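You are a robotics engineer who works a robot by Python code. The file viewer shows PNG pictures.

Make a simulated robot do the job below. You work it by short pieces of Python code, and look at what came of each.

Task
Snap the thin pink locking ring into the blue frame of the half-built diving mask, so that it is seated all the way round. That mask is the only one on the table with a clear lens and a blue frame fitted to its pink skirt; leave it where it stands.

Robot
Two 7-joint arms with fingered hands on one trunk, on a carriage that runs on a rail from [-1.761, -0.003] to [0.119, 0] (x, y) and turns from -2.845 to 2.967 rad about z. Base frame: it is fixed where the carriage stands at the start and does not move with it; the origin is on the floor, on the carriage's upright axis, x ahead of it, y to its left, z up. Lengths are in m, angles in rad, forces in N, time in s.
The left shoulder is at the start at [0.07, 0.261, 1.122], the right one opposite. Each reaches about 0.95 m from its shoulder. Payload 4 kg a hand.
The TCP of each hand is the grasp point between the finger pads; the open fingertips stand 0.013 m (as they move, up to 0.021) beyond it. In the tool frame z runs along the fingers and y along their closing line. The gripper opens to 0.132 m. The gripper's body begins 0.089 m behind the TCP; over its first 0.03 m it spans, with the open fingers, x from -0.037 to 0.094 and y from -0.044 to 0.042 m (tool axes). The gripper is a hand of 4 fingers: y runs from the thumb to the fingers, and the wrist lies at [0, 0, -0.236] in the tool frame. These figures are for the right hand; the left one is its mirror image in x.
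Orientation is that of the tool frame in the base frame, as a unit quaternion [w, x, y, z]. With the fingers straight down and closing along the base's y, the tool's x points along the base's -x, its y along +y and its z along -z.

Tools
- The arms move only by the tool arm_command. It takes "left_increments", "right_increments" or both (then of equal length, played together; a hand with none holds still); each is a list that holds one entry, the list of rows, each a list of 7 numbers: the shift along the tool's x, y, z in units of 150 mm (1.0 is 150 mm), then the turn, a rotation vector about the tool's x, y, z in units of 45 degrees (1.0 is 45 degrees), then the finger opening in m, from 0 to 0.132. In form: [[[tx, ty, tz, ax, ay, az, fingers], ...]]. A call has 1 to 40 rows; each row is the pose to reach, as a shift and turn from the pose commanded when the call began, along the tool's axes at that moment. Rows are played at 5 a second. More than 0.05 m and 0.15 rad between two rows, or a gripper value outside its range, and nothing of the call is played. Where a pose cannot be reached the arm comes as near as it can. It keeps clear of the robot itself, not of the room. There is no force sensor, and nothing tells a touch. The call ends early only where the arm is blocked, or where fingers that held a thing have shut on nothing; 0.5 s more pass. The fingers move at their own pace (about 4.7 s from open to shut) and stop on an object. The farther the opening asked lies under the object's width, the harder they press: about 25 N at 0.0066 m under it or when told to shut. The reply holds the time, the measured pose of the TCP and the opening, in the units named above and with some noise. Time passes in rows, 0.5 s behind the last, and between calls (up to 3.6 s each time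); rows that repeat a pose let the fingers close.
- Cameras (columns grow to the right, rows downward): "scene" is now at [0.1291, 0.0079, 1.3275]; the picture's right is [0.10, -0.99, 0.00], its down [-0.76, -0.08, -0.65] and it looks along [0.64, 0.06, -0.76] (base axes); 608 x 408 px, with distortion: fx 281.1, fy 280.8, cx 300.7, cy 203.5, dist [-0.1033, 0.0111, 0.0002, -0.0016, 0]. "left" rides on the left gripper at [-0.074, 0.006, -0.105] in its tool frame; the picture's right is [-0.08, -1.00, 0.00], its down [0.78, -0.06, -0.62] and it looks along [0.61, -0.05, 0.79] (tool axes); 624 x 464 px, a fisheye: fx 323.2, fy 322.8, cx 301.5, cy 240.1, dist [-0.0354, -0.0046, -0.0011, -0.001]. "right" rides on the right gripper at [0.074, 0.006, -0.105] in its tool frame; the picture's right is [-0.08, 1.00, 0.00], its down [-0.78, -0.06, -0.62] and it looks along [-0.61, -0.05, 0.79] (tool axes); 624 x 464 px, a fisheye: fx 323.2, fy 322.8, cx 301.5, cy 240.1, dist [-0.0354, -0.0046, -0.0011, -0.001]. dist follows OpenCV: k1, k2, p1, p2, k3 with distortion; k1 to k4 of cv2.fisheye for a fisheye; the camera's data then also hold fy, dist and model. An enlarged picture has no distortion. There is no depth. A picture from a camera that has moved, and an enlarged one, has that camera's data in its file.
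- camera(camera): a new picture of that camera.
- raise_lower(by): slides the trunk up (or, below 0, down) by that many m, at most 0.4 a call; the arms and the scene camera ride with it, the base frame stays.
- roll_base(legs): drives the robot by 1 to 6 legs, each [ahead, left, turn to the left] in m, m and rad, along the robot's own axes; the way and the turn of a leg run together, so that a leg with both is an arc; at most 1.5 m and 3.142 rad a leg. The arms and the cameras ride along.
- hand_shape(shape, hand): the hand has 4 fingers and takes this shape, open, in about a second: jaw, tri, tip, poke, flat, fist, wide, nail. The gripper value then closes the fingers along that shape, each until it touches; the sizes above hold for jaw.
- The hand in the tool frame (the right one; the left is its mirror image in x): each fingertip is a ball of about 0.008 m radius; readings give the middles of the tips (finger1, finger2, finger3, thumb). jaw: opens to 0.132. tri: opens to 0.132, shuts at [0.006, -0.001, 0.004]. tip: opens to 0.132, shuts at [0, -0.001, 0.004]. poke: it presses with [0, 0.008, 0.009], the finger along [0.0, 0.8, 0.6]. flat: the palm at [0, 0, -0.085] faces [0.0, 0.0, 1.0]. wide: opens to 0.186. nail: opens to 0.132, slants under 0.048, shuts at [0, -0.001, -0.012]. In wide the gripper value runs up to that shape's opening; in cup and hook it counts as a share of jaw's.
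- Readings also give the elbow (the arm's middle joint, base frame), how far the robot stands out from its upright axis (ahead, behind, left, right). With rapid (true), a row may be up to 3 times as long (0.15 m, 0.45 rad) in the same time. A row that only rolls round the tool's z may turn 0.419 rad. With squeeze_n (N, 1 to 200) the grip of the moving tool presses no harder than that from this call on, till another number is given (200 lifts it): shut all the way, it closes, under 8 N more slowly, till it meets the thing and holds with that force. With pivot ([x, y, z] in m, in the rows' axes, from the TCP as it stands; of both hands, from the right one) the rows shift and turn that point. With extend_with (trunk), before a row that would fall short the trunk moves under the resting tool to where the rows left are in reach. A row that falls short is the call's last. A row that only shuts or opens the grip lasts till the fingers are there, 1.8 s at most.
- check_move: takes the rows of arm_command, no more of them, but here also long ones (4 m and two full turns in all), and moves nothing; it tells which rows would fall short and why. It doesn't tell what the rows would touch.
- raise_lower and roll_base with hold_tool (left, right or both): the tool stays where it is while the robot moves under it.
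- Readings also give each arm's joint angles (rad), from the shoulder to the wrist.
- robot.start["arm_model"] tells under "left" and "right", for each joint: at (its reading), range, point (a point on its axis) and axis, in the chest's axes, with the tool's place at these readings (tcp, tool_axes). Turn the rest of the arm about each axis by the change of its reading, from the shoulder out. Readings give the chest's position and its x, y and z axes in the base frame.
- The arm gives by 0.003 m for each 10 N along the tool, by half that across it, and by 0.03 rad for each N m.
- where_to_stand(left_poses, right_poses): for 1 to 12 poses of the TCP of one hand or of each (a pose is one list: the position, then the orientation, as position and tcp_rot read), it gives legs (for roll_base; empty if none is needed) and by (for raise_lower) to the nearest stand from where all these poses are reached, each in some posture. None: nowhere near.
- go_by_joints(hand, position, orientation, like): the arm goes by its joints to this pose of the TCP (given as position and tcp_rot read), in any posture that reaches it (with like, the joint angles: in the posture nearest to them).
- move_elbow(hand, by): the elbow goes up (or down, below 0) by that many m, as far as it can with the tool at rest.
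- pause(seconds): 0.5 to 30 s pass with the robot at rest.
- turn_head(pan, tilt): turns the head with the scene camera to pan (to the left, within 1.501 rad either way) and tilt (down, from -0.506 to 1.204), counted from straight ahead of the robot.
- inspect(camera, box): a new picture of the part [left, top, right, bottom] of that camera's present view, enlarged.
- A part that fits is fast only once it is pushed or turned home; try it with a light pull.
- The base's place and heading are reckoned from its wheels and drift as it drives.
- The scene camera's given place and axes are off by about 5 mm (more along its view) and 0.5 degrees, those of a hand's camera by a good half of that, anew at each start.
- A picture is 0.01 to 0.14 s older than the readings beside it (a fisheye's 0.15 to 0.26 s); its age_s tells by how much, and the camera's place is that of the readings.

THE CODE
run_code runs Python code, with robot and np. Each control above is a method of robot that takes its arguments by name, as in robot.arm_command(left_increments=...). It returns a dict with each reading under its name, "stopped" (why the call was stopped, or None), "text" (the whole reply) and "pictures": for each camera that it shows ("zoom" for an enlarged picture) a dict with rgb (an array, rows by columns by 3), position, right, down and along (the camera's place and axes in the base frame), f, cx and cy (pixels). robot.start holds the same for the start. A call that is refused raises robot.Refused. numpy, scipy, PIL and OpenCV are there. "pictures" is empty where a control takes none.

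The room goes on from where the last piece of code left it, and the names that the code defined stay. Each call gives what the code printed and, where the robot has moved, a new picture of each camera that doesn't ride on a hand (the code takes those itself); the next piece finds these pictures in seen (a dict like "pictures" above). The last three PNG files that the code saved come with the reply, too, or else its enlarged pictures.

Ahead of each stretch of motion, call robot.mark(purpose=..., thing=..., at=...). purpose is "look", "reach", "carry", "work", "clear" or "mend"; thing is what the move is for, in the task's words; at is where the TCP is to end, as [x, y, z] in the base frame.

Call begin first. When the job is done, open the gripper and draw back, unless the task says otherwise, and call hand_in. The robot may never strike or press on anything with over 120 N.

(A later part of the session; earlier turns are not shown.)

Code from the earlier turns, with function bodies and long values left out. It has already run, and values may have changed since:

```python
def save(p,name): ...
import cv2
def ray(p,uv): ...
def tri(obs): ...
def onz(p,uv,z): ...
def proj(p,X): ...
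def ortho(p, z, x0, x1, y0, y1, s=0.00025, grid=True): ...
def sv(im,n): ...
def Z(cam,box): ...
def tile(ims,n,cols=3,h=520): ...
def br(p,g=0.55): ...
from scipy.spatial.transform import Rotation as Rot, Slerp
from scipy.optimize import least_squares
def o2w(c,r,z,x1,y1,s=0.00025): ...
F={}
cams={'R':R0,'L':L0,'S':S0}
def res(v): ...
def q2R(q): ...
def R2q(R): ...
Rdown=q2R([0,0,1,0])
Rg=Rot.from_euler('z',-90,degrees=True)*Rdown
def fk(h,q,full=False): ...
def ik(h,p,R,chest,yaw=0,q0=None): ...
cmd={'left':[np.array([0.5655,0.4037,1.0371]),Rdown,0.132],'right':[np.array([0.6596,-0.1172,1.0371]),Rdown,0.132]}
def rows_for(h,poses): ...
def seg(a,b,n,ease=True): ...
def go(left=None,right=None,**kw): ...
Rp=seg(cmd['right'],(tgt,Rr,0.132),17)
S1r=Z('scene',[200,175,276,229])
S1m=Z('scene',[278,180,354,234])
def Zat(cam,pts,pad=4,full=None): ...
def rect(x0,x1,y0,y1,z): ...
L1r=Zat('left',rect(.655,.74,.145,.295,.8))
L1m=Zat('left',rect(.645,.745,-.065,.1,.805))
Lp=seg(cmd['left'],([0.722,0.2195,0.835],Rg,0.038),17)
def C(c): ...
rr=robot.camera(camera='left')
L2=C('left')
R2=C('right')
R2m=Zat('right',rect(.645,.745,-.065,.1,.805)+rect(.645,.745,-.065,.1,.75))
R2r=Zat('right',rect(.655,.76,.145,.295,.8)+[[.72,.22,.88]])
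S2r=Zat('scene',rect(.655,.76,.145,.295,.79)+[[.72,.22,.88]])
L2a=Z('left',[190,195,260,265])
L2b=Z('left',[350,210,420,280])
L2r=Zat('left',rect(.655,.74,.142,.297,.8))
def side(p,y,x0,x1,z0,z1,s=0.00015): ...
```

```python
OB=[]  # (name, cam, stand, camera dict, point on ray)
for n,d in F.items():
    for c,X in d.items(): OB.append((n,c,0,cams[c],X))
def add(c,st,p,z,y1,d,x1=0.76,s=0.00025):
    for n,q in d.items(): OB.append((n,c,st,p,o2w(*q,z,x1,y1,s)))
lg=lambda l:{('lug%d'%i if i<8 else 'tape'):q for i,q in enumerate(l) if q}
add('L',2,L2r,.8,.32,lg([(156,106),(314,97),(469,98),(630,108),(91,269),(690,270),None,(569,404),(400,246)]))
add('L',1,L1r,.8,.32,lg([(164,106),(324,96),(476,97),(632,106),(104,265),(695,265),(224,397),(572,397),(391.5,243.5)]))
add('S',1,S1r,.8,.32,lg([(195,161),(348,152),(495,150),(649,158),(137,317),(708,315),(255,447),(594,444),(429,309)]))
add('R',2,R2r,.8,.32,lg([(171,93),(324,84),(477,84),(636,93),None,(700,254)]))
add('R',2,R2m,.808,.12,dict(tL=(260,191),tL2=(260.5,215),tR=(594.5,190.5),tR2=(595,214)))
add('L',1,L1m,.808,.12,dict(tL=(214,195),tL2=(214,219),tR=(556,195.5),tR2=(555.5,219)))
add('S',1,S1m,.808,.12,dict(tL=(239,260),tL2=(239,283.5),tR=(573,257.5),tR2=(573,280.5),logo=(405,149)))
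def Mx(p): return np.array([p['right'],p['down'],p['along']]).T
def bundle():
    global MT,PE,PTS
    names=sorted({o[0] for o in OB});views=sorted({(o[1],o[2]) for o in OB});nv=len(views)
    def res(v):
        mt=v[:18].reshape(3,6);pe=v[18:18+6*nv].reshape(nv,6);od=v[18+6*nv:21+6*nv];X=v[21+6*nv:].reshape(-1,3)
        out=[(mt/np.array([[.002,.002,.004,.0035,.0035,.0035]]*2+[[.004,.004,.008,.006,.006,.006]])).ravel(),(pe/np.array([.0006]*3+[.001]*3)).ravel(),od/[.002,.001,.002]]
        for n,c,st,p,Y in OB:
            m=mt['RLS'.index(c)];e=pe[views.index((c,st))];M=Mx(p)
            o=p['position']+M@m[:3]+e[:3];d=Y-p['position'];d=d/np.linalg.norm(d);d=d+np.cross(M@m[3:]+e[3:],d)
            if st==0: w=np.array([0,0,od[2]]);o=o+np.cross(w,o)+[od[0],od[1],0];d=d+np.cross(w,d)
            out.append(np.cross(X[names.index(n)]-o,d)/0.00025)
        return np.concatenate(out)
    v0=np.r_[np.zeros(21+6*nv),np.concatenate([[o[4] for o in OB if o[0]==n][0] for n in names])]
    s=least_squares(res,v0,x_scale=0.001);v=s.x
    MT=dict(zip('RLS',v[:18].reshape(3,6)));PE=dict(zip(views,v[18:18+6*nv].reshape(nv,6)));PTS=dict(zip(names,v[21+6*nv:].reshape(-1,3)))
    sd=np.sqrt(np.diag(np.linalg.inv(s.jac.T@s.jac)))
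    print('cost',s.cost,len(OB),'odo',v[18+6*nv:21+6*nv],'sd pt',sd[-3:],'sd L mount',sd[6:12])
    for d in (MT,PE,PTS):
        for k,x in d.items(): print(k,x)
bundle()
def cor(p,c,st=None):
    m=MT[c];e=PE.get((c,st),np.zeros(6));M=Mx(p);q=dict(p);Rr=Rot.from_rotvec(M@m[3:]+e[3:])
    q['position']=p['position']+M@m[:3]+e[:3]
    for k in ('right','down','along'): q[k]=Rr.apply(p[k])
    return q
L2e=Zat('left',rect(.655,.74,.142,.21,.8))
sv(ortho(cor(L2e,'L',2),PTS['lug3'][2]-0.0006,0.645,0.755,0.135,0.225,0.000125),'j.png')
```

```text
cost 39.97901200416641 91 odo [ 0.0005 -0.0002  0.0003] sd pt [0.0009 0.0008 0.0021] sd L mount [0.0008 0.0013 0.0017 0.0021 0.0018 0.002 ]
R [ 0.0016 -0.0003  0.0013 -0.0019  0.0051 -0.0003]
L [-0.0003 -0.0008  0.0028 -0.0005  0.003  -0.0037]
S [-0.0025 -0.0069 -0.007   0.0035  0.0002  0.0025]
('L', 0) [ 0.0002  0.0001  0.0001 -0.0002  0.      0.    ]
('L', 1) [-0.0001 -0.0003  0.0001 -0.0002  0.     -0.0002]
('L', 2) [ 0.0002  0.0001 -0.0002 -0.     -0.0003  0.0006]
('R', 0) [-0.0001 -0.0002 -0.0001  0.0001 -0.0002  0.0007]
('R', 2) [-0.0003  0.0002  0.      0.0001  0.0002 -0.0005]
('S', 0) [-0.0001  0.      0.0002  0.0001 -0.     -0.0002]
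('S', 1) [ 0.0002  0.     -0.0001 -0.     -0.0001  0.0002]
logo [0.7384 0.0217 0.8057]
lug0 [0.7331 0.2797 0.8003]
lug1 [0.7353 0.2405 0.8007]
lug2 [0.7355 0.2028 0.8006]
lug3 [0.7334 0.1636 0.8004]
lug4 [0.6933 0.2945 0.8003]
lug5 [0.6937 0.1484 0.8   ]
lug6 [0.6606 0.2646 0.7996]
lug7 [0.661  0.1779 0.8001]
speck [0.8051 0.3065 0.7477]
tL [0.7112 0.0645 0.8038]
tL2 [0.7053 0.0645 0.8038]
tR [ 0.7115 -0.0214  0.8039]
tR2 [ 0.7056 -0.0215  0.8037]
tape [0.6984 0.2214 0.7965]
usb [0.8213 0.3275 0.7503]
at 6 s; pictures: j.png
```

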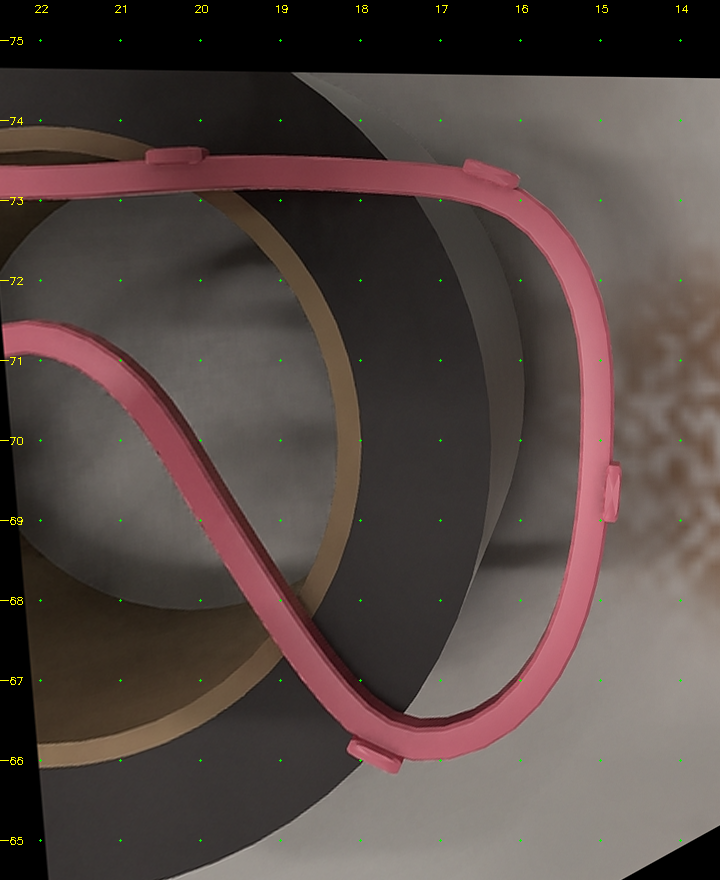

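```python
G=np.array([0.6980,0.1703,0.8065])
robot.mark(purpose='reach',thing='pink locking ring',at=list(G))
r=robot.hand_shape(shape='tip',hand='left');print(r['left_fingertips'],r['left_opening']);cmd['left'][2]=0.132
def bez(pts,n,R0_,R1_,g0,g1,ease=True):
    pts=np.array(pts,float);t=np.arange(1,n+1)/n;s=0.5*t+0.5*(3*t**2-2*t**3) if ease else t
    sl=Slerp([0,1],Rot.concatenate([R0_,R1_]));out=[]
    for u,w in zip(s,t):
        q=pts.copy()
        while len(q)>1:q=q[:-1]*(1-u)+q[1:]*u
        out.append((q[0],sl(min(u,1)),g0+(g1-g0)*w))
    return out
r=go(bez([cmd['left'][0],[G[0],G[1],0.835],G],9,Rg,Rg,0.132,0.090));r3=r
L3=C('left');S3=Zat('scene',rect(.63,.77,.13,.3,.79)+[[.72,.17,.86]]);R3=Zat('right',rect(.655,.78,.14,.25,.8))
tile([L3],'a.png',1,900);tile([br(S3,.7),br(R3,.7)],'b.png',2,620)
```

```text
[[-0.023, 0.1035, -0.0125], [0.0, 0.0745, 0.006], [0.0229, 0.1031, -0.0123], [-0.0004, -0.0719, 0.0054]] 0.1313
left t 9.6 pos [0.6986, 0.1713, 0.8066] err mm [0.6 1.  0.1] rot err [-0.003 -0.     0.006] open 0.0914 tips [[-0.0226, 0.0993, -0.0097], [-0.0002, 0.0516, 0.0058], [0.0231, 0.1008, -0.0111], [-0.0006, -0.056, 0.0034]] chest z 1.1217
at 10 s; pictures: scene, a.png, b.png
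```

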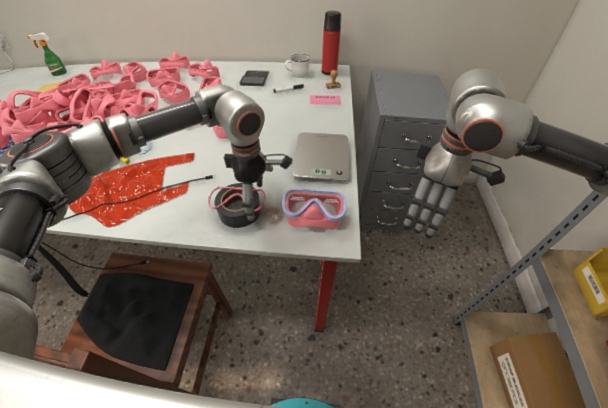

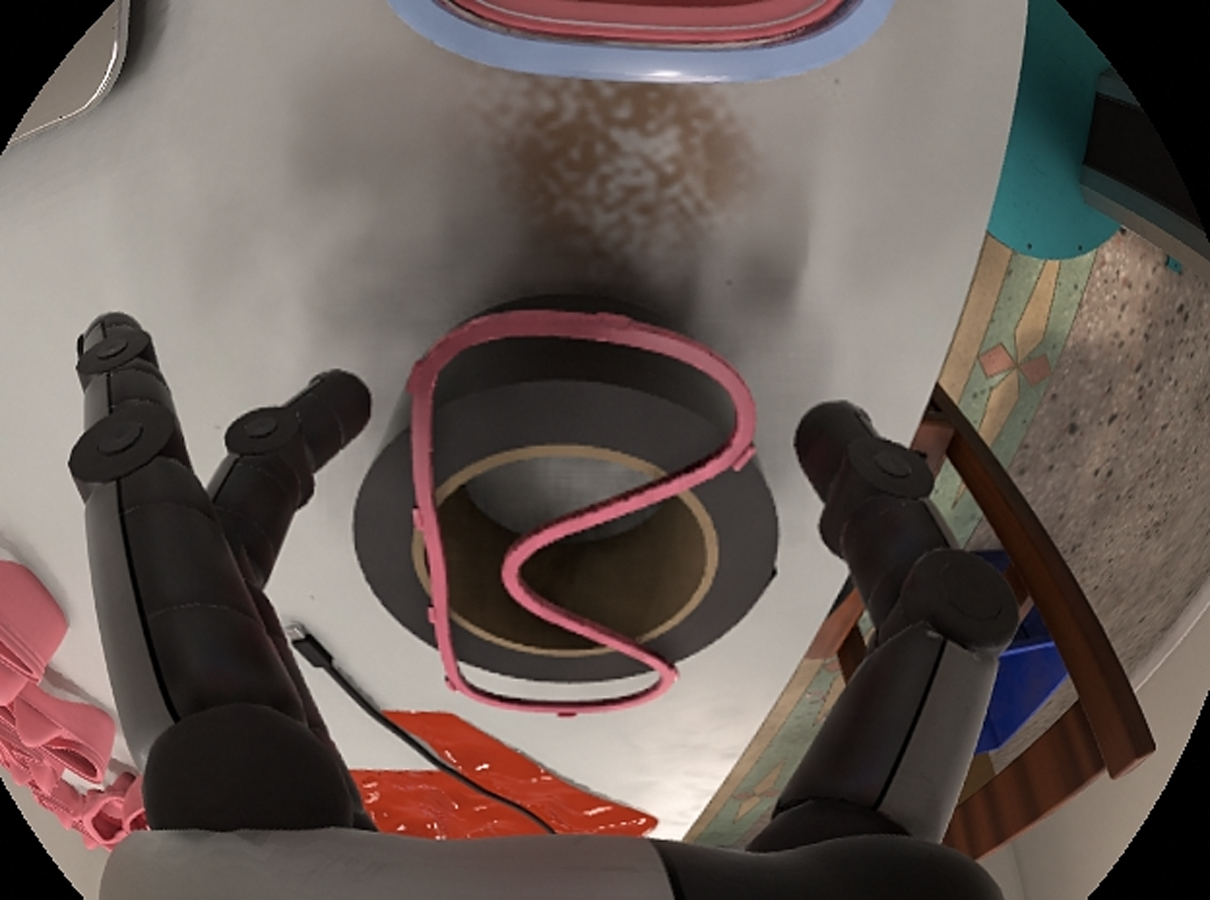

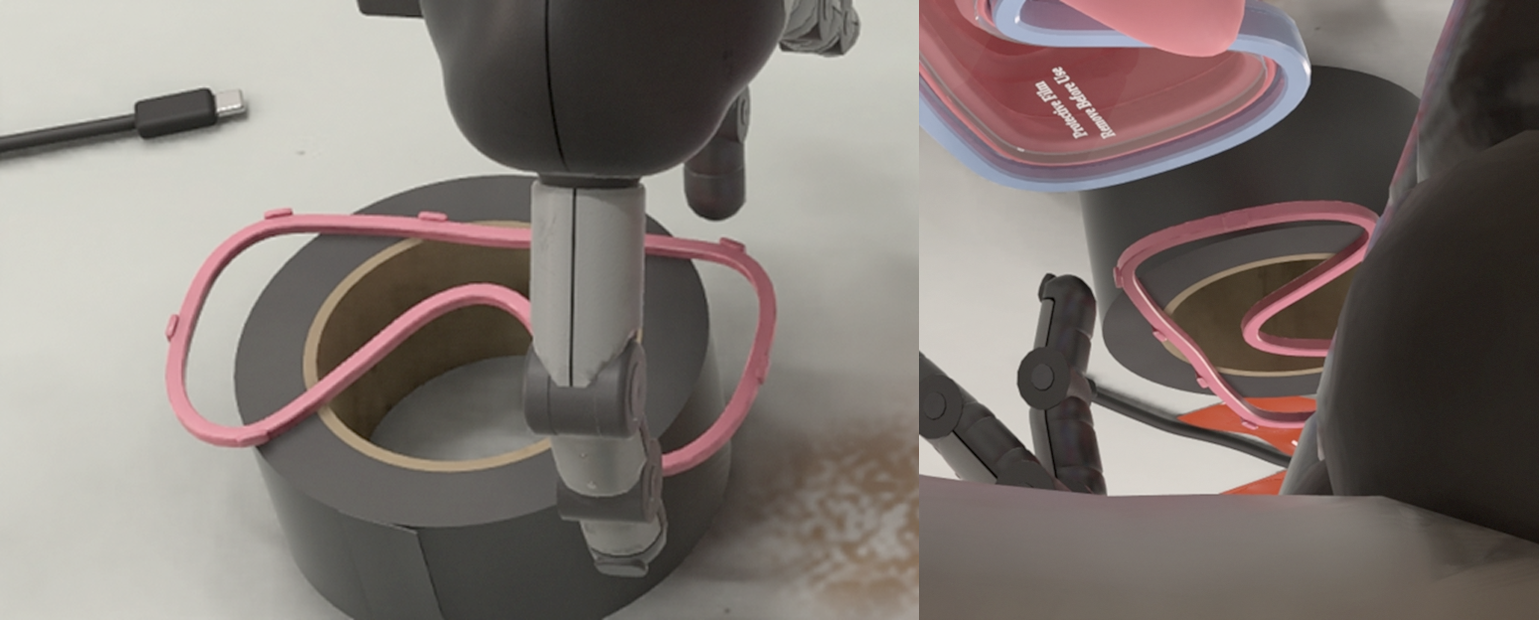

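```python
L3r=Zat('left',rect(.65,.745,.142,.297,.8));L3f=Z('left',[140,175,240,250]);L3t=Z('left',[365,190,465,265])
def tipsW(r,h='left'): return np.array(r[h+'_position'])+q2R(r[h+'_tcp_rot']).apply(r[h+'_fingertips'])
def drawball(im,p,c,rad,col=(0,255,0)):
    d=c-p['position'];d/=np.linalg.norm(d);a=np.cross(d,[1,0,0]);a/=np.linalg.norm(a);b=np.cross(d,a)
    t=np.linspace(0,2*np.pi,40)[:,None];
    for u in proj(p,np.vstack([c+rad*(np.cos(t)*a+np.sin(t)*b),c])): cv2.circle(im,(int(round(u[0])),int(round(u[1]))),1,col,-1)
T=tipsW(r3);print(T)
ims=[]
for p,c,st in ((L3f,'L',3),(L3t,'L',3),(R3,'R',2)):
    im=br(p,.6);q=cor(p,c,st);drawball(im,q,T[1],.008);drawball(im,q,T[3],.009)
    for i in range(8):
        u=proj(q,PTS['lug%d'%i]);cv2.circle(im,(int(round(u[0])),int(round(u[1]))),2,(0,0,255),-1)
    ims.append(im)
tile(ims,'c.png',3,624);print(R3['position'],R2['position'])
sv(ortho(L3r,0.80,0.63,0.76,0.12,0.32),'e.png')
```

```text
[[0.798  0.1493 0.8164]
 [0.7502 0.1714 0.8008]
 [0.7993 0.195  0.8176]
 [0.6426 0.1704 0.8032]]
[ 0.6047 -0.2839  1.0041] [ 0.6046 -0.2841  1.0045]
at 10 s; pictures: c.png, e.png
```

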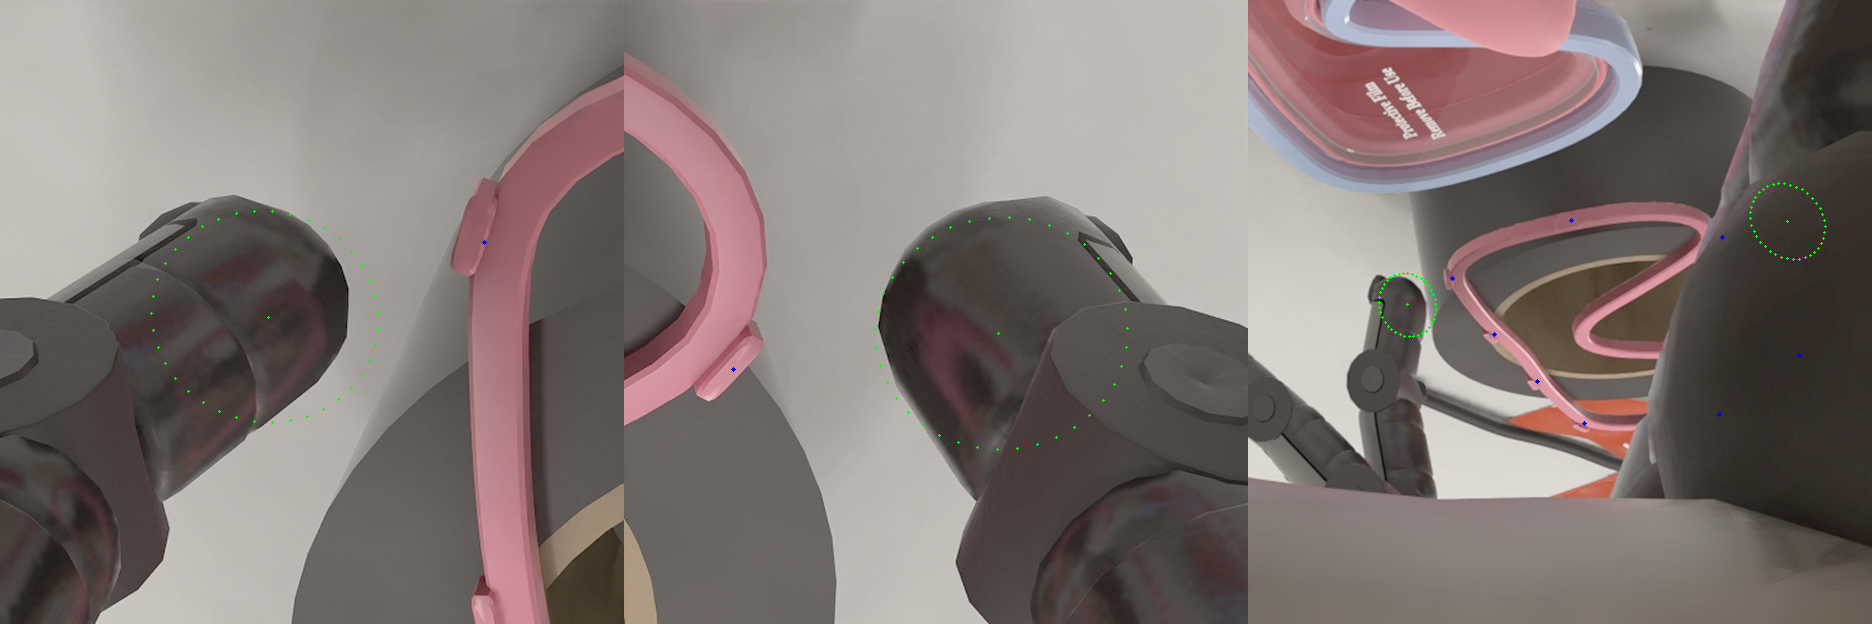

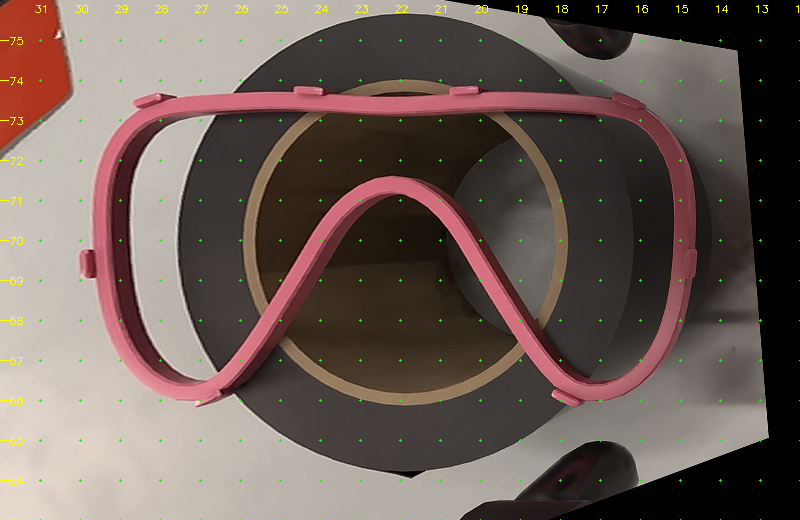

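```python
add('L',3,L3r,.8,.32,lg([(149,101),(309,91),(465,90),(628,100),(87,264),(691,264),(207,398),(567,398),(405.5,242.5)]))
G=np.array([0.6982,0.1703,0.8056])
r=go([(G,Rg,0.084),(G,Rg,0.068),(G,Rg,0.068)],squeeze_n=5);r4=r
L4=C('left');L4f=Z('left',[170,175,270,250]);L4t=Z('left',[340,180,440,255]);R4=Zat('right',rect(.655,.78,.14,.25,.8));L4r=Zat('left',rect(.65,.745,.142,.297,.8))
tile([br(L4f,.6),br(L4t,.6),br(R4,.6)],'c.png',3,624);sv(ortho(L4r,0.80,0.63,0.76,0.12,0.32),'e.png')
```

```text
left t 11.7 pos [0.6981, 0.171, 0.8071] err mm [-0.1  0.7  1.5] rot err [-0.003 -0.     0.006] open 0.0689 tips [[-0.0235, 0.0907, -0.0028], [-0.0002, 0.0399, 0.0054], [0.0231, 0.0915, -0.004], [0.0002, -0.0467, 0.0046]] chest z 1.1217
at 12 s; pictures: scene, c.png, e.png
```

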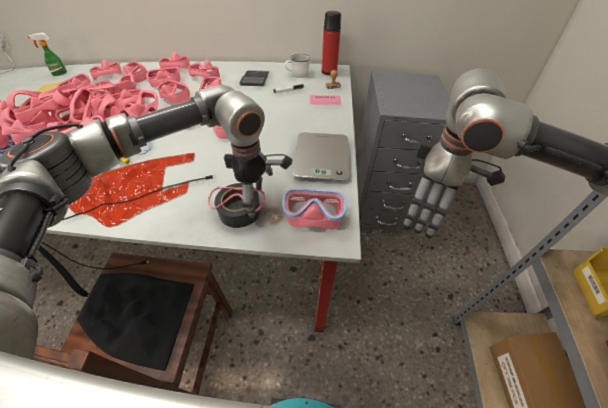

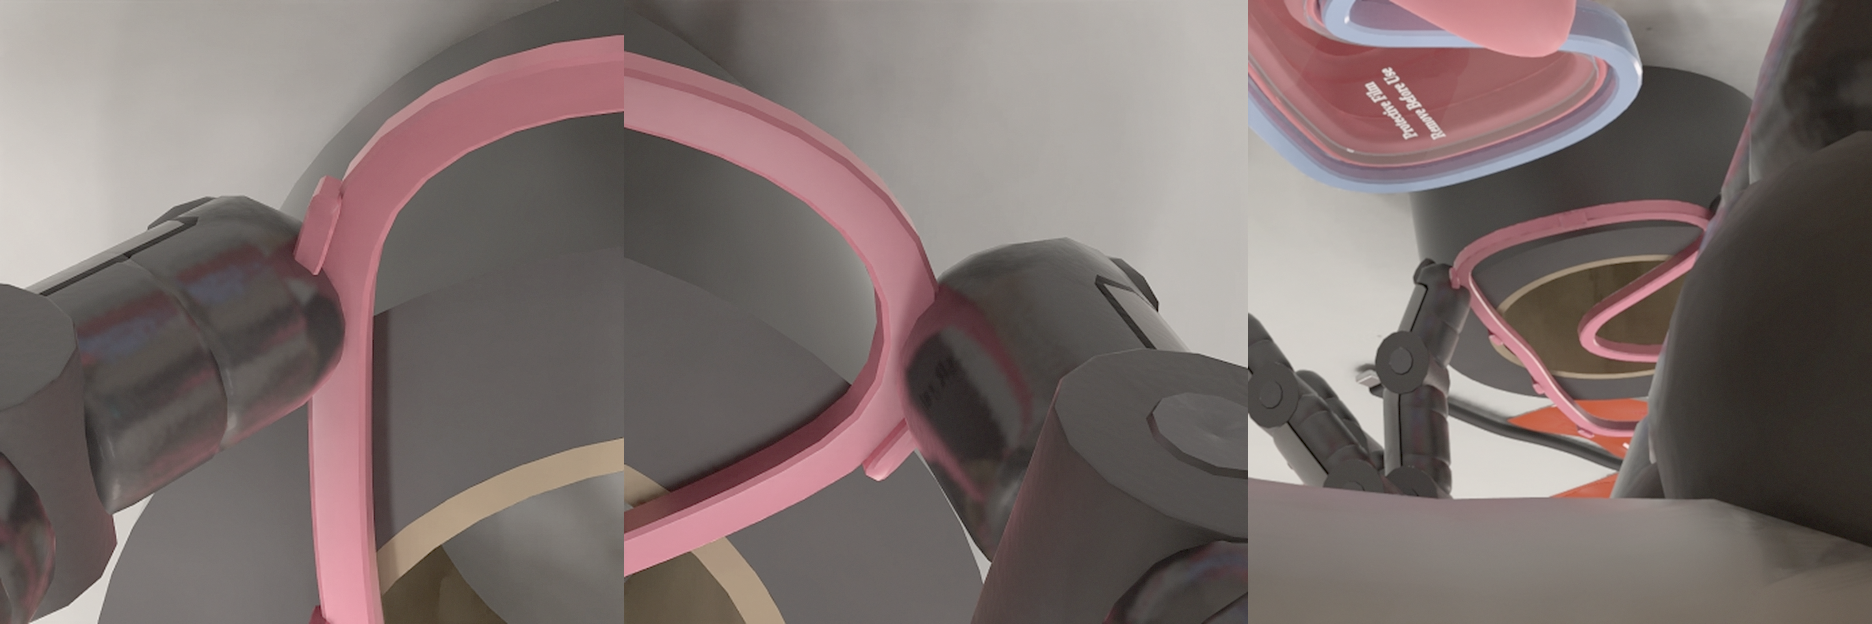

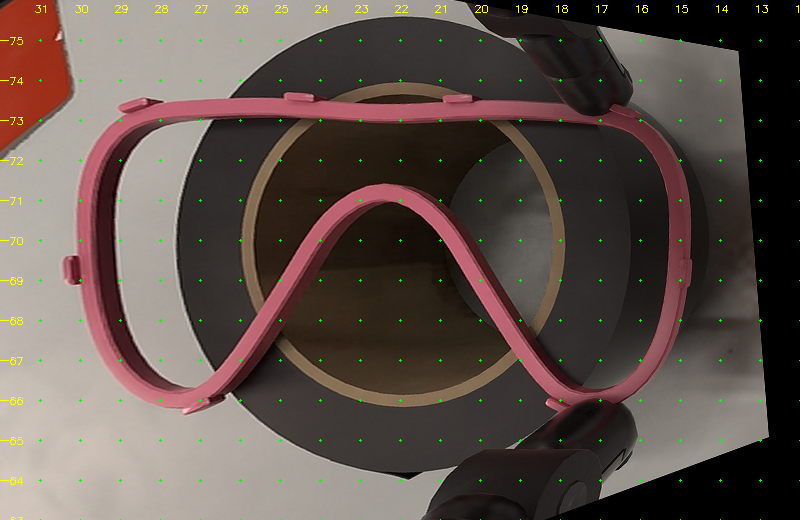

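```python
robot.mark(purpose='carry',thing='pink locking ring',at=[0.699,-0.030,0.818])
r=go([(G+[0,0,dz],Rg,0.068) for dz in (0.003,0.008,0.014)]);r5=r
L5f=Z('left',[170,175,270,250]);L5t=Z('left',[340,180,440,255]);R5=Zat('right',rect(.655,.78,.14,.25,.8));L5r=Zat('left',rect(.65,.745,.142,.297,.814))
S5=Zat('scene',rect(.63,.77,.13,.3,.79)+[[.72,.17,.86]])
tile([br(L5f,.6),br(L5t,.6),br(R5,.6),S5],'c.png',2,624);sv(ortho(L5r,0.814,0.63,0.76,0.12,0.32),'e.png')
```

```text
left t 13.0 pos [0.6994, 0.1711, 0.8192] err mm [ 1.2  0.8 -0.4] rot err [-0.003 -0.     0.006] open 0.0666 tips [[-0.0233, 0.0977, -0.0085], [0.0001, 0.0406, 0.0052], [0.0232, 0.099, -0.01], [-0.0001, -0.0426, 0.0046]] chest z 1.1216
STOPPED stopped in row 3 (left hand): the held thing left the tool; the commanded pose is now the measured one time_s: 13.0
left_position: [0.6994, 0.1711, 0.8192]
left_tcp_rot: [0.001, 0.705, 0.709, -0.001]
left_opening: 0.0666
left_shape: tip
left_fingertips: [[-0.0233, 0.0977, -0.0085], [0.0001, 0.0406, 0.0052], [0.0232, 0.099, -0.01], [-0.0001, -0.0426, 0.0046]]
left_joint angles: [1.396, 0.583, -1.475, 1.431, -1.714, 1.546, -2.297]
left_elbow: [0.5052, 0.4408, 1.0657]
right_position: [0.6394, -0.2204, 0.8999]
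right_tcp_rot: [-0.001, -0.538, 0.843, -0.001]
right_opening: 0.1318
right_shape: jaw
right_fingertips: [[0.0233, 0.0744, 0.0051], [-0.0004, 0.0741, 0.0046], [-0.023, 0.0734, 0.0042], [0.0006, -0.0748, 0.0031]]
right_joint angles: [1.518, 0.813, -1.468, 2.112, 1.574, -1.648, -1.41]
right_elbow: [0.4571, -0.5101, 1.1109]
left joints allow a turn about the tool's z of: [0.698, -5.411]
trunk travel left (down, up): [-0.599, 0.341]
robot x, y, heading: [0.1101, 0.0016, 0.0]
stands out: [0.699, 2.081, 0.515, 0.58]
chest position: [0.1104, -0.0007, 1.1216]
chest axes: [[1.0, -0.0001, 0.0], [0.0001, 1.0, 0.0], [0.0, 0.0, 1.0]]
head pan, tilt: [0.099, 0.867]
stopped in row 3 (left hand): the held thing left the tool; the commanded pose is now the measured one
at 13 s; pictures: scene, c.png, e.png
```

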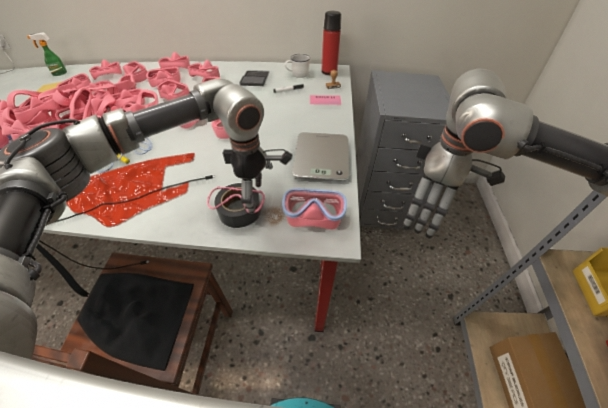

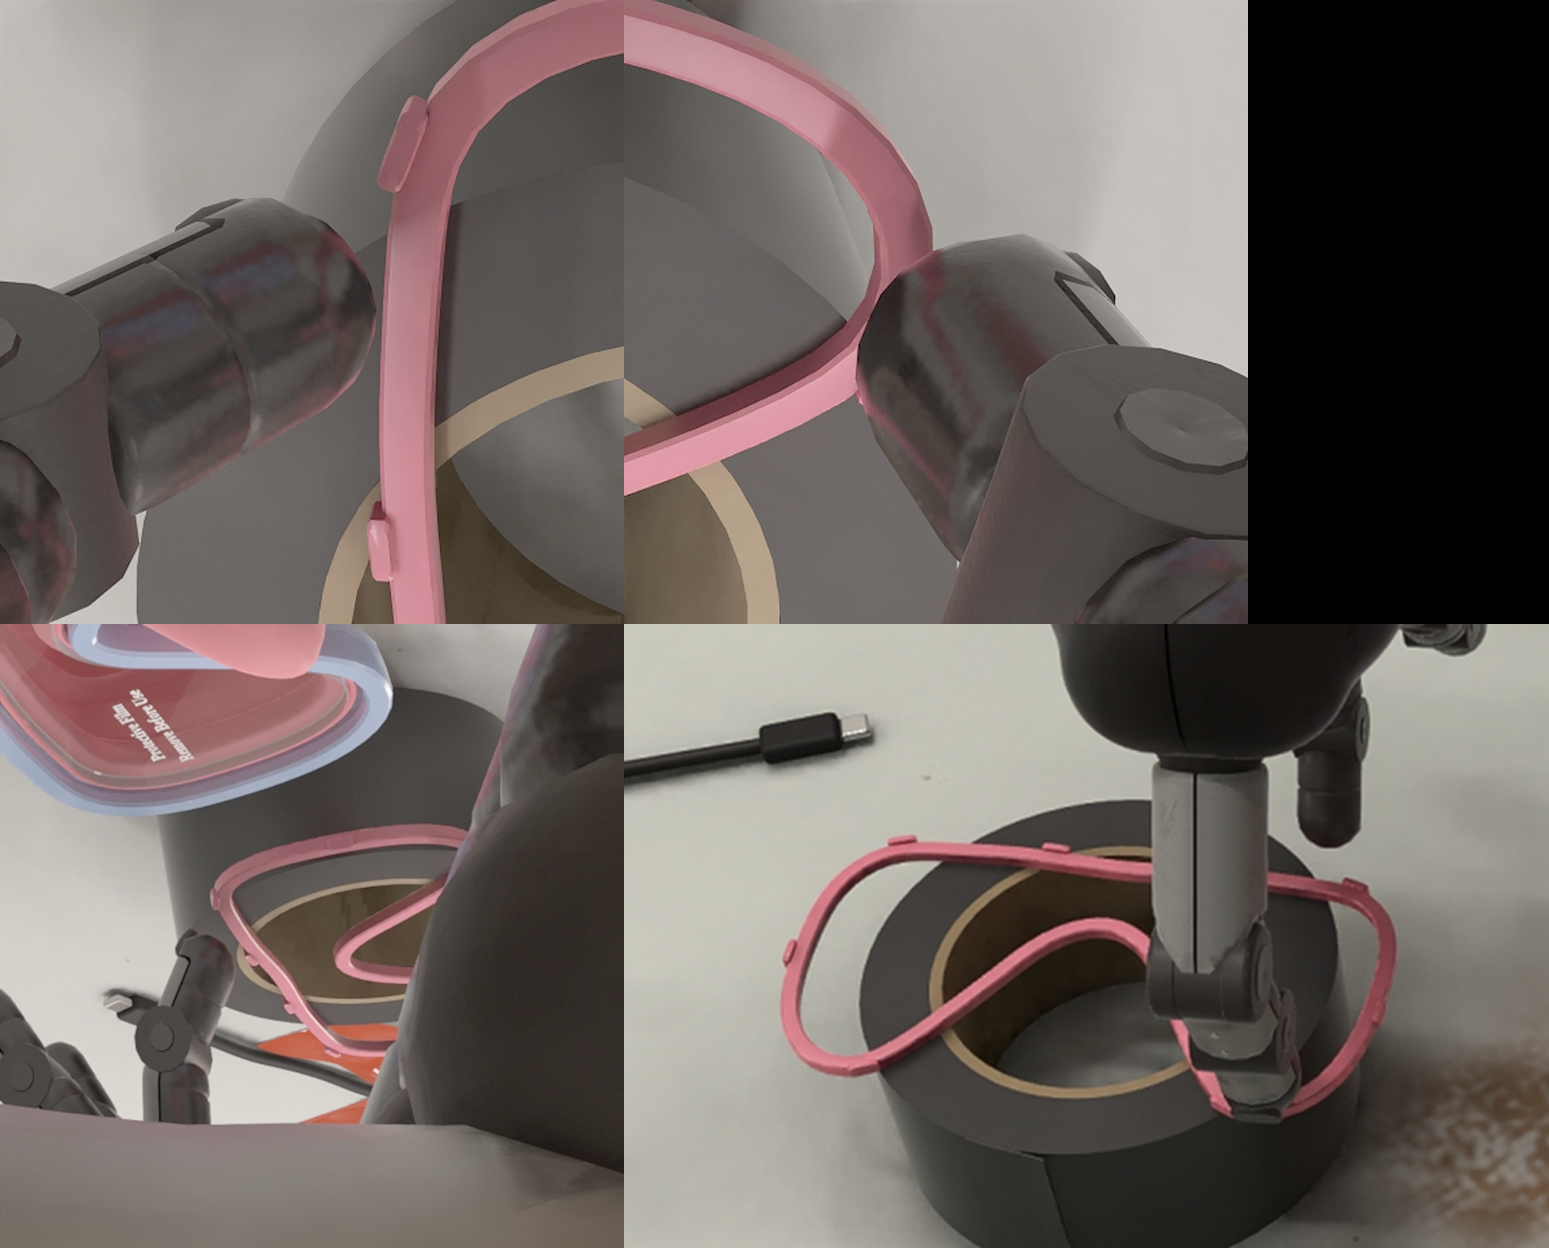

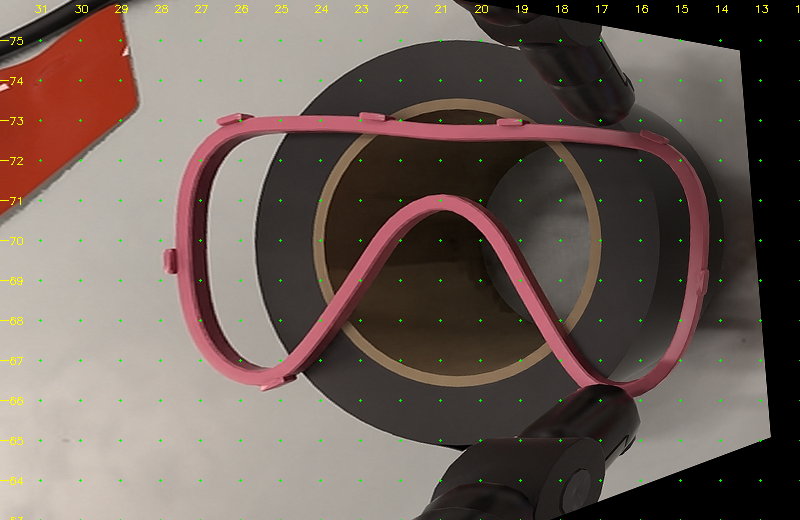

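```python
import io,contextlib
with contextlib.redirect_stdout(io.StringIO()): bundle()
print(MT,PE[('L',3)],PTS['lug3'],PTS['tape'],PTS['tL'])
a=tri([(cor(L4f,'L'),(250,305)),(cor(R4,'R',2),(200,287))]);b=tri([(cor(L4f,'L'),(318,225)),(cor(R4,'R',2),(208,278))]);print('ball',a,'lug',b)
a=tri([(cor(L3f,'L'),(254,305)),(cor(R3,'R',2),(154,302))]);b=tri([(cor(L3f,'L'),(474,227)),(cor(R3,'R',2),(200,276))]);print('ball',a,'lug',b)
# ring model (symmetric) in its own frame
Lg=np.array([PTS['lug%d'%i] for i in range(8)]);c0=Lg.mean(0);yw=np.mean([-np.arctan2(*(Lg[i]-Lg[j])[:2]) for i,j in ((0,3),(4,5),(6,7))])
M=Rot.from_euler('z',-yw).apply(Lg-c0);mir=[3,2,1,0,5,4,7,6];M=(M+M[mir]*[1,-1,1])/2;M[:,2]=0;print(c0,yw,M)
obs=[(235,120),(374,117),(511,122),(654,136),(171,261),(703,283),(277,382)]
q=cor(L5r,'L');Pn=np.array([onz(q,proj(L5r,o2w(*o,.814,.76,.32)),c0[2]) for o in obs])
s=least_squares(lambda v:(Rot.from_euler('z',v[2]).apply(M[:7])[:,:2]+v[:2]-Pn[:,:2]).ravel(),[.7,.22,0]);print(s.x,s.fun*1000);rp=s.x
print('tape',onz(q,proj(L5r,o2w(458,242.5,.814,.76,.32)),PTS['tape'][2]))
L5e=Zat('left',rect(.645,.745,.142,.22,.8))
sv(ortho(cor(L5e,'L'),c0[2]-0.0006,0.645,0.755,0.135,0.225,0.000125),'j.png')
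```

```text
{'R': array([ 0.0017, -0.0006,  0.0013, -0.0019,  0.0054, -0.0002]), 'L': array([ 0.0003, -0.0003,  0.0035,  0.0006,  0.0022, -0.005 ]), 'S': array([-0.0025, -0.0073, -0.0065,  0.0026, -0.0001,  0.0032])} [-0.0003  0.0005 -0.0002 -0.0001 -0.0002 -0.0003] [0.7331 0.1637 0.8002] [0.6982 0.2214 0.7965] [0.711  0.0647 0.8035]
ball (array([0.7369, 0.1718, 0.7985]), [np.float64(0.3), np.float64(0.3)]) lug (array([0.7314, 0.1637, 0.8004]), [np.float64(0.6), np.float64(0.6)])
ball (array([0.7512, 0.1718, 0.7995]), [np.float64(0.2), np.float64(0.2)]) lug (array([0.7339, 0.1635, 0.7994]), [np.float64(0.3), np.float64(0.3)])
[0.7054 0.2215 0.8002] 0.0038871053470956453 [[ 0.0275  0.0579  0.    ]
 [ 0.0296  0.0188  0.    ]
 [ 0.0296 -0.0188  0.    ]
 [ 0.0275 -0.0579  0.    ]
 [-0.0122  0.073   0.    ]
 [-0.0122 -0.073   0.    ]
 [-0.0449  0.0433  0.    ]
 [-0.0449 -0.0433  0.    ]]
[ 0.7022  0.223  -0.0346] [ 0.3365  0.6741  0.1239 -0.3921 -0.0053 -0.4104  0.1089 -0.1789 -0.0624
 -0.1757  0.1675 -0.1398 -0.6693  0.6229]
tape [0.6979 0.2216 0.7965]
at 13 s; pictures: j.png
```

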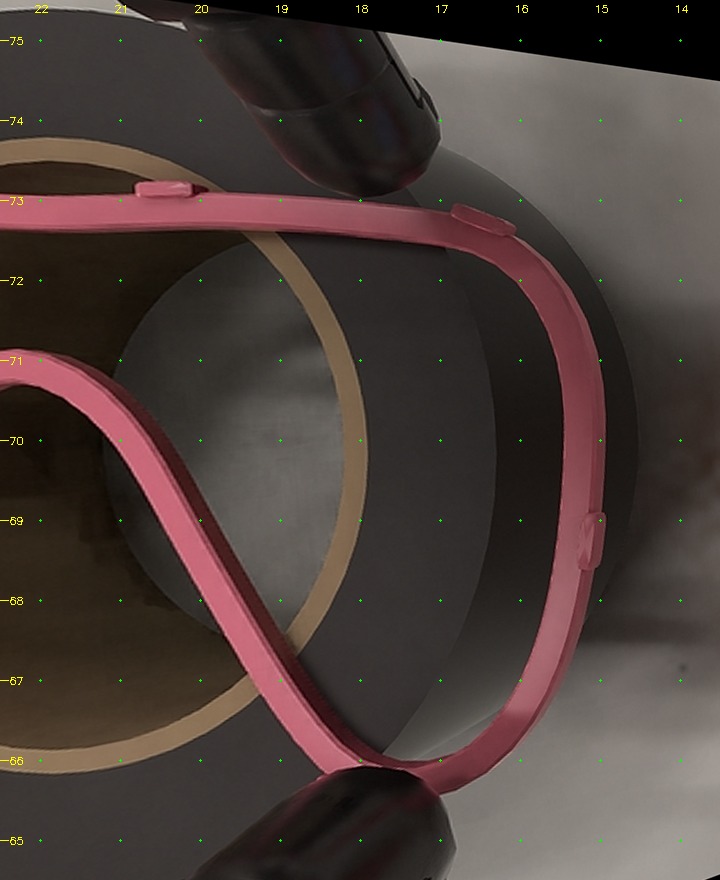

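```python
for nm,(pa,ua,pb,ub) in dict(free=(L3f,(470,276),L3t,(710-624,401)),grip=(L4f,(317,274),L4t,(879-624,480))).items():
    A=onz(cor(pa,'L'),ua,.8);B=onz(cor(pb,'L'),ub,.8);print(nm,A,B,np.linalg.norm(A-B),pa['position'])
a=ortho(cor(L3r,'L'),.8,0.63,0.76,0.12,0.32,0.00015,False);b=ortho(cor(L4r,'L'),.8,0.63,0.76,0.12,0.32,0.00015,False)
sv(np.dstack([a[...,0],b[...,0],b[...,0]]),'k.png')
f=lambda p:cv2.resize(br(p,.6)[180:450,130:480],None,fx=2.5,fy=2.5,interpolation=cv2.INTER_CUBIC)
a,b=f(R3),f(R4);sv(np.hstack([b,np.dstack([a[...,0],b[...,0],b[...,0]])]),'l.png');print(R3['f'],R4['f'],R3['cx'],R4['cx'],R3['cy'],R4['cy'])
```

```text
free [0.7341 0.1674 0.8   ] [0.6616 0.1817 0.8   ] 0.0739016493473898 [0.7044 0.0965 0.9125]
grip [0.7312 0.1679 0.8   ] [0.6596 0.183  0.8   ] 0.07321610622326584 [0.7036 0.0973 0.9115]
1564.0 1564.0 -162.3 -162.3 -544.2 -544.2
at 13 s; pictures: k.png, l.png
```

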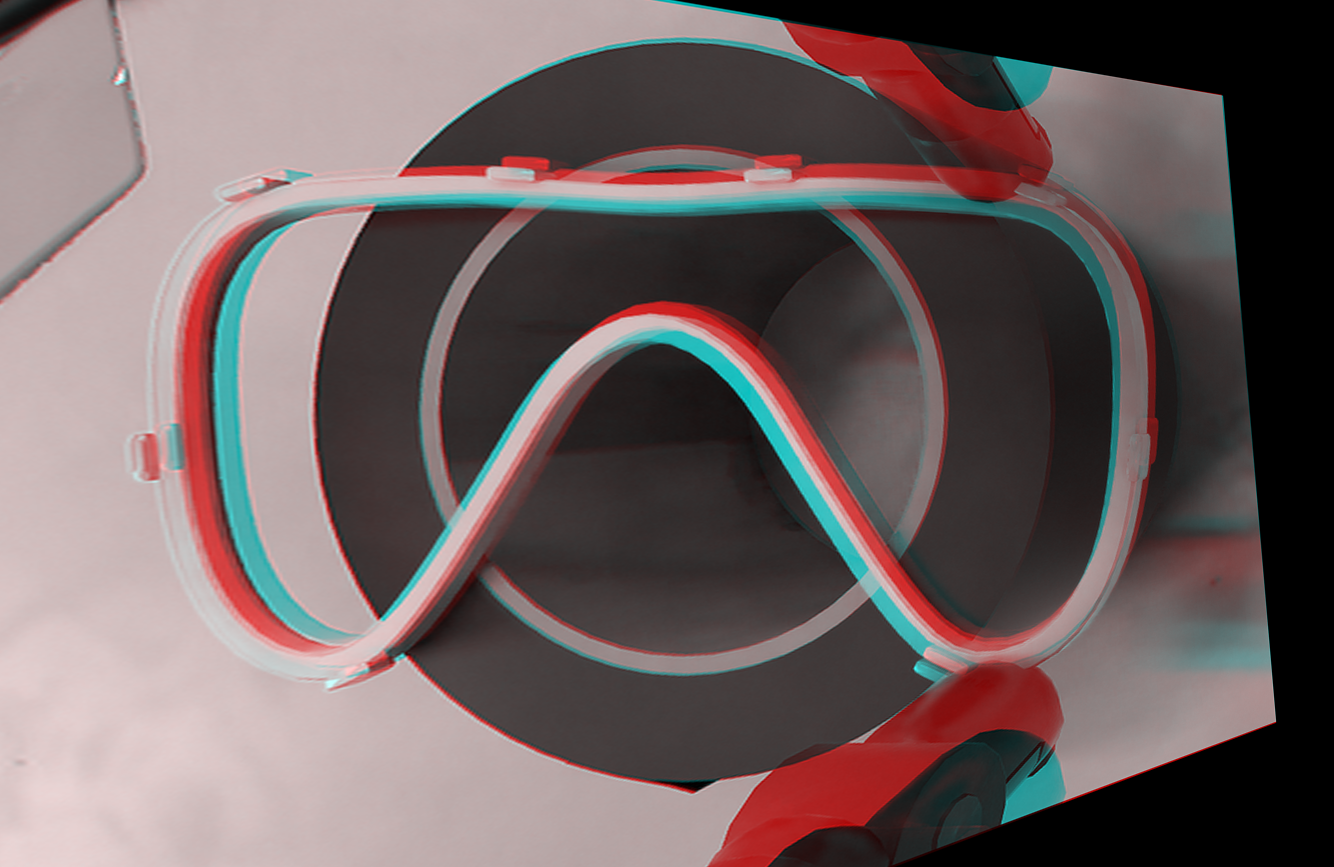

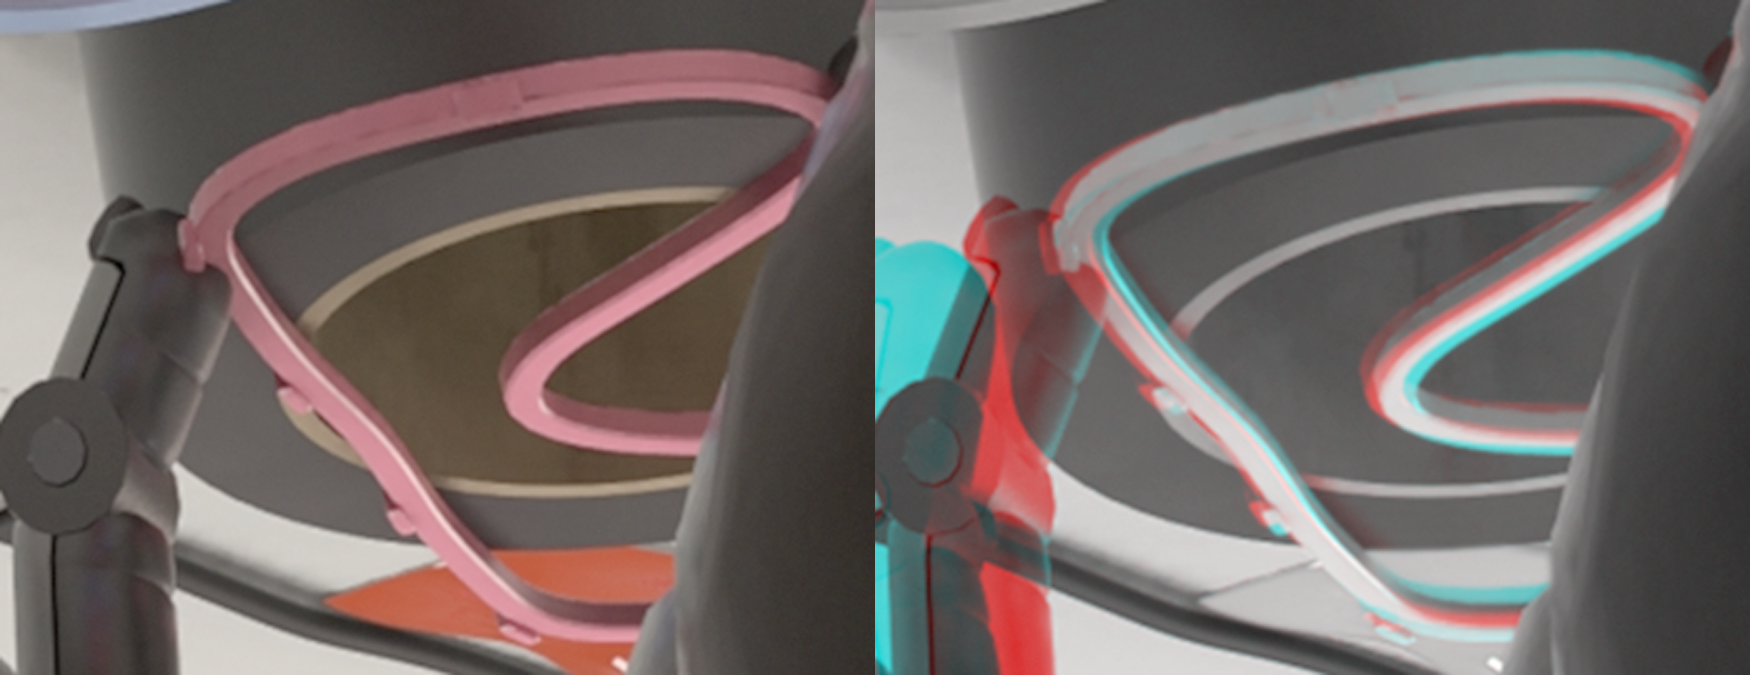

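```python
def ony(p,uv,y):
    o,d=ray(p,uv);return o+d*(y-o[1])/d[1]
for pf,uf,pt,ut,r_ in ((L3f,(254,305),L3t,(368,325),r3),(L4f,(250,305),L4t,(394,362),r4),(L5f,(279,305),L5t,(348,360),r5)):
    y=r_['left_position'][1];print(ony(cor(pf,'L'),uf,0.1712),ony(cor(pt,'L'),ut,0.1708),tipsW(r_)[[1,3]])
cmd['left']=[np.array(r5['left_position']),q2R(r5['left_tcp_rot']),0.068]
cmd['left'][0]=np.array([0.6987,0.1711,0.8197])
def ringW(xy,pose): return np.r_[Rot.from_euler('z',pose[2]).apply([xy[0],xy[1],0])[:2]+pose[:2]]
for dy in (-0.049,-0.0505):
    f_=ringW([0.0289+0.007,dy],rp);t_=ringW([-0.0458-0.008,dy],rp);print(f_,t_,np.linalg.norm(f_-[.698,.2215])-.0565,np.linalg.norm(t_-[.698,.2215])-.0565)
```

```text
[0.7506 0.1712 0.8004] [0.6423 0.1708 0.802 ] [[0.7502 0.1714 0.8008]
 [0.6426 0.1704 0.8032]]
[0.7363 0.1712 0.7995] [0.6524 0.1708 0.8006] [[0.738  0.171  0.8017]
 [0.6514 0.1709 0.8025]]
[0.7343 0.1712 0.8125] [0.6558 0.1708 0.8138] [[0.74   0.1714 0.814 ]
 [0.6568 0.1707 0.8146]]
[0.7364 0.1728] [0.6468 0.1759] 0.005546121264171741 0.012118163543664469
[0.7363 0.1713] [0.6467 0.1744] 0.006698927497175121 0.013162297126709584
at 13 s; pictures: none, as the robot has not moved
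```

```python
gc=ringW([-0.003,0.001],rp);Rw=Rot.from_euler('z',rp[2]-0.002)*Rdown
G=np.array([gc[0],gc[1],0.803]);print(G)
robot.mark(purpose='mend',thing='pink locking ring',at=list(G))
r=robot.hand_shape(shape='wide',hand='left');print(r['left_fingertips'],r['left_opening'],r['left_position'],r['left_tcp_rot']);cmd['left'][2]=0.186
path=seg(cmd['left'],([G[0],G[1],0.820],Rw,0.160),14)
path[-2][0][2]-=0.001;path[-1][0][2]-=0.004
path+=[(G+[0,0,0.006],Rw,0.157),(G,Rw,0.157)]
r=go(path);r6=r
L6=C('left');S6=Zat('scene',rect(.64,.76,.12,.33,.79)+[[.70,.22,.87]]);R6=Zat('right',rect(.655,.78,.12,.25,.8))
tile([L6],'a.png',1,900);tile([br(S6,.7),br(R6,.7)],'b.png',2,620)
```

```text
[0.6993 0.2241 0.803 ]
[[-0.0232, 0.0962, -0.0067], [-0.0005, 0.0992, -0.0106], [0.0234, 0.1021, -0.0127], [0.0, -0.096, -0.0111]] 0.1471 [0.6994, 0.171, 0.8191] [0.001, 0.705, 0.709, -0.001]
left t 17.6 pos [0.6991, 0.2226, 0.8031] err mm [-0.2 -1.5  0.1] rot err [ 0.002 -0.    -0.001] open 0.1599 tips [[-0.0229, 0.0856, -0.0034], [0.0004, 0.0854, -0.0032], [0.0235, 0.0861, -0.0032], [0.0001, -0.084, -0.0021]] chest z 1.1217
at 18 s; pictures: scene, a.png, b.png
```

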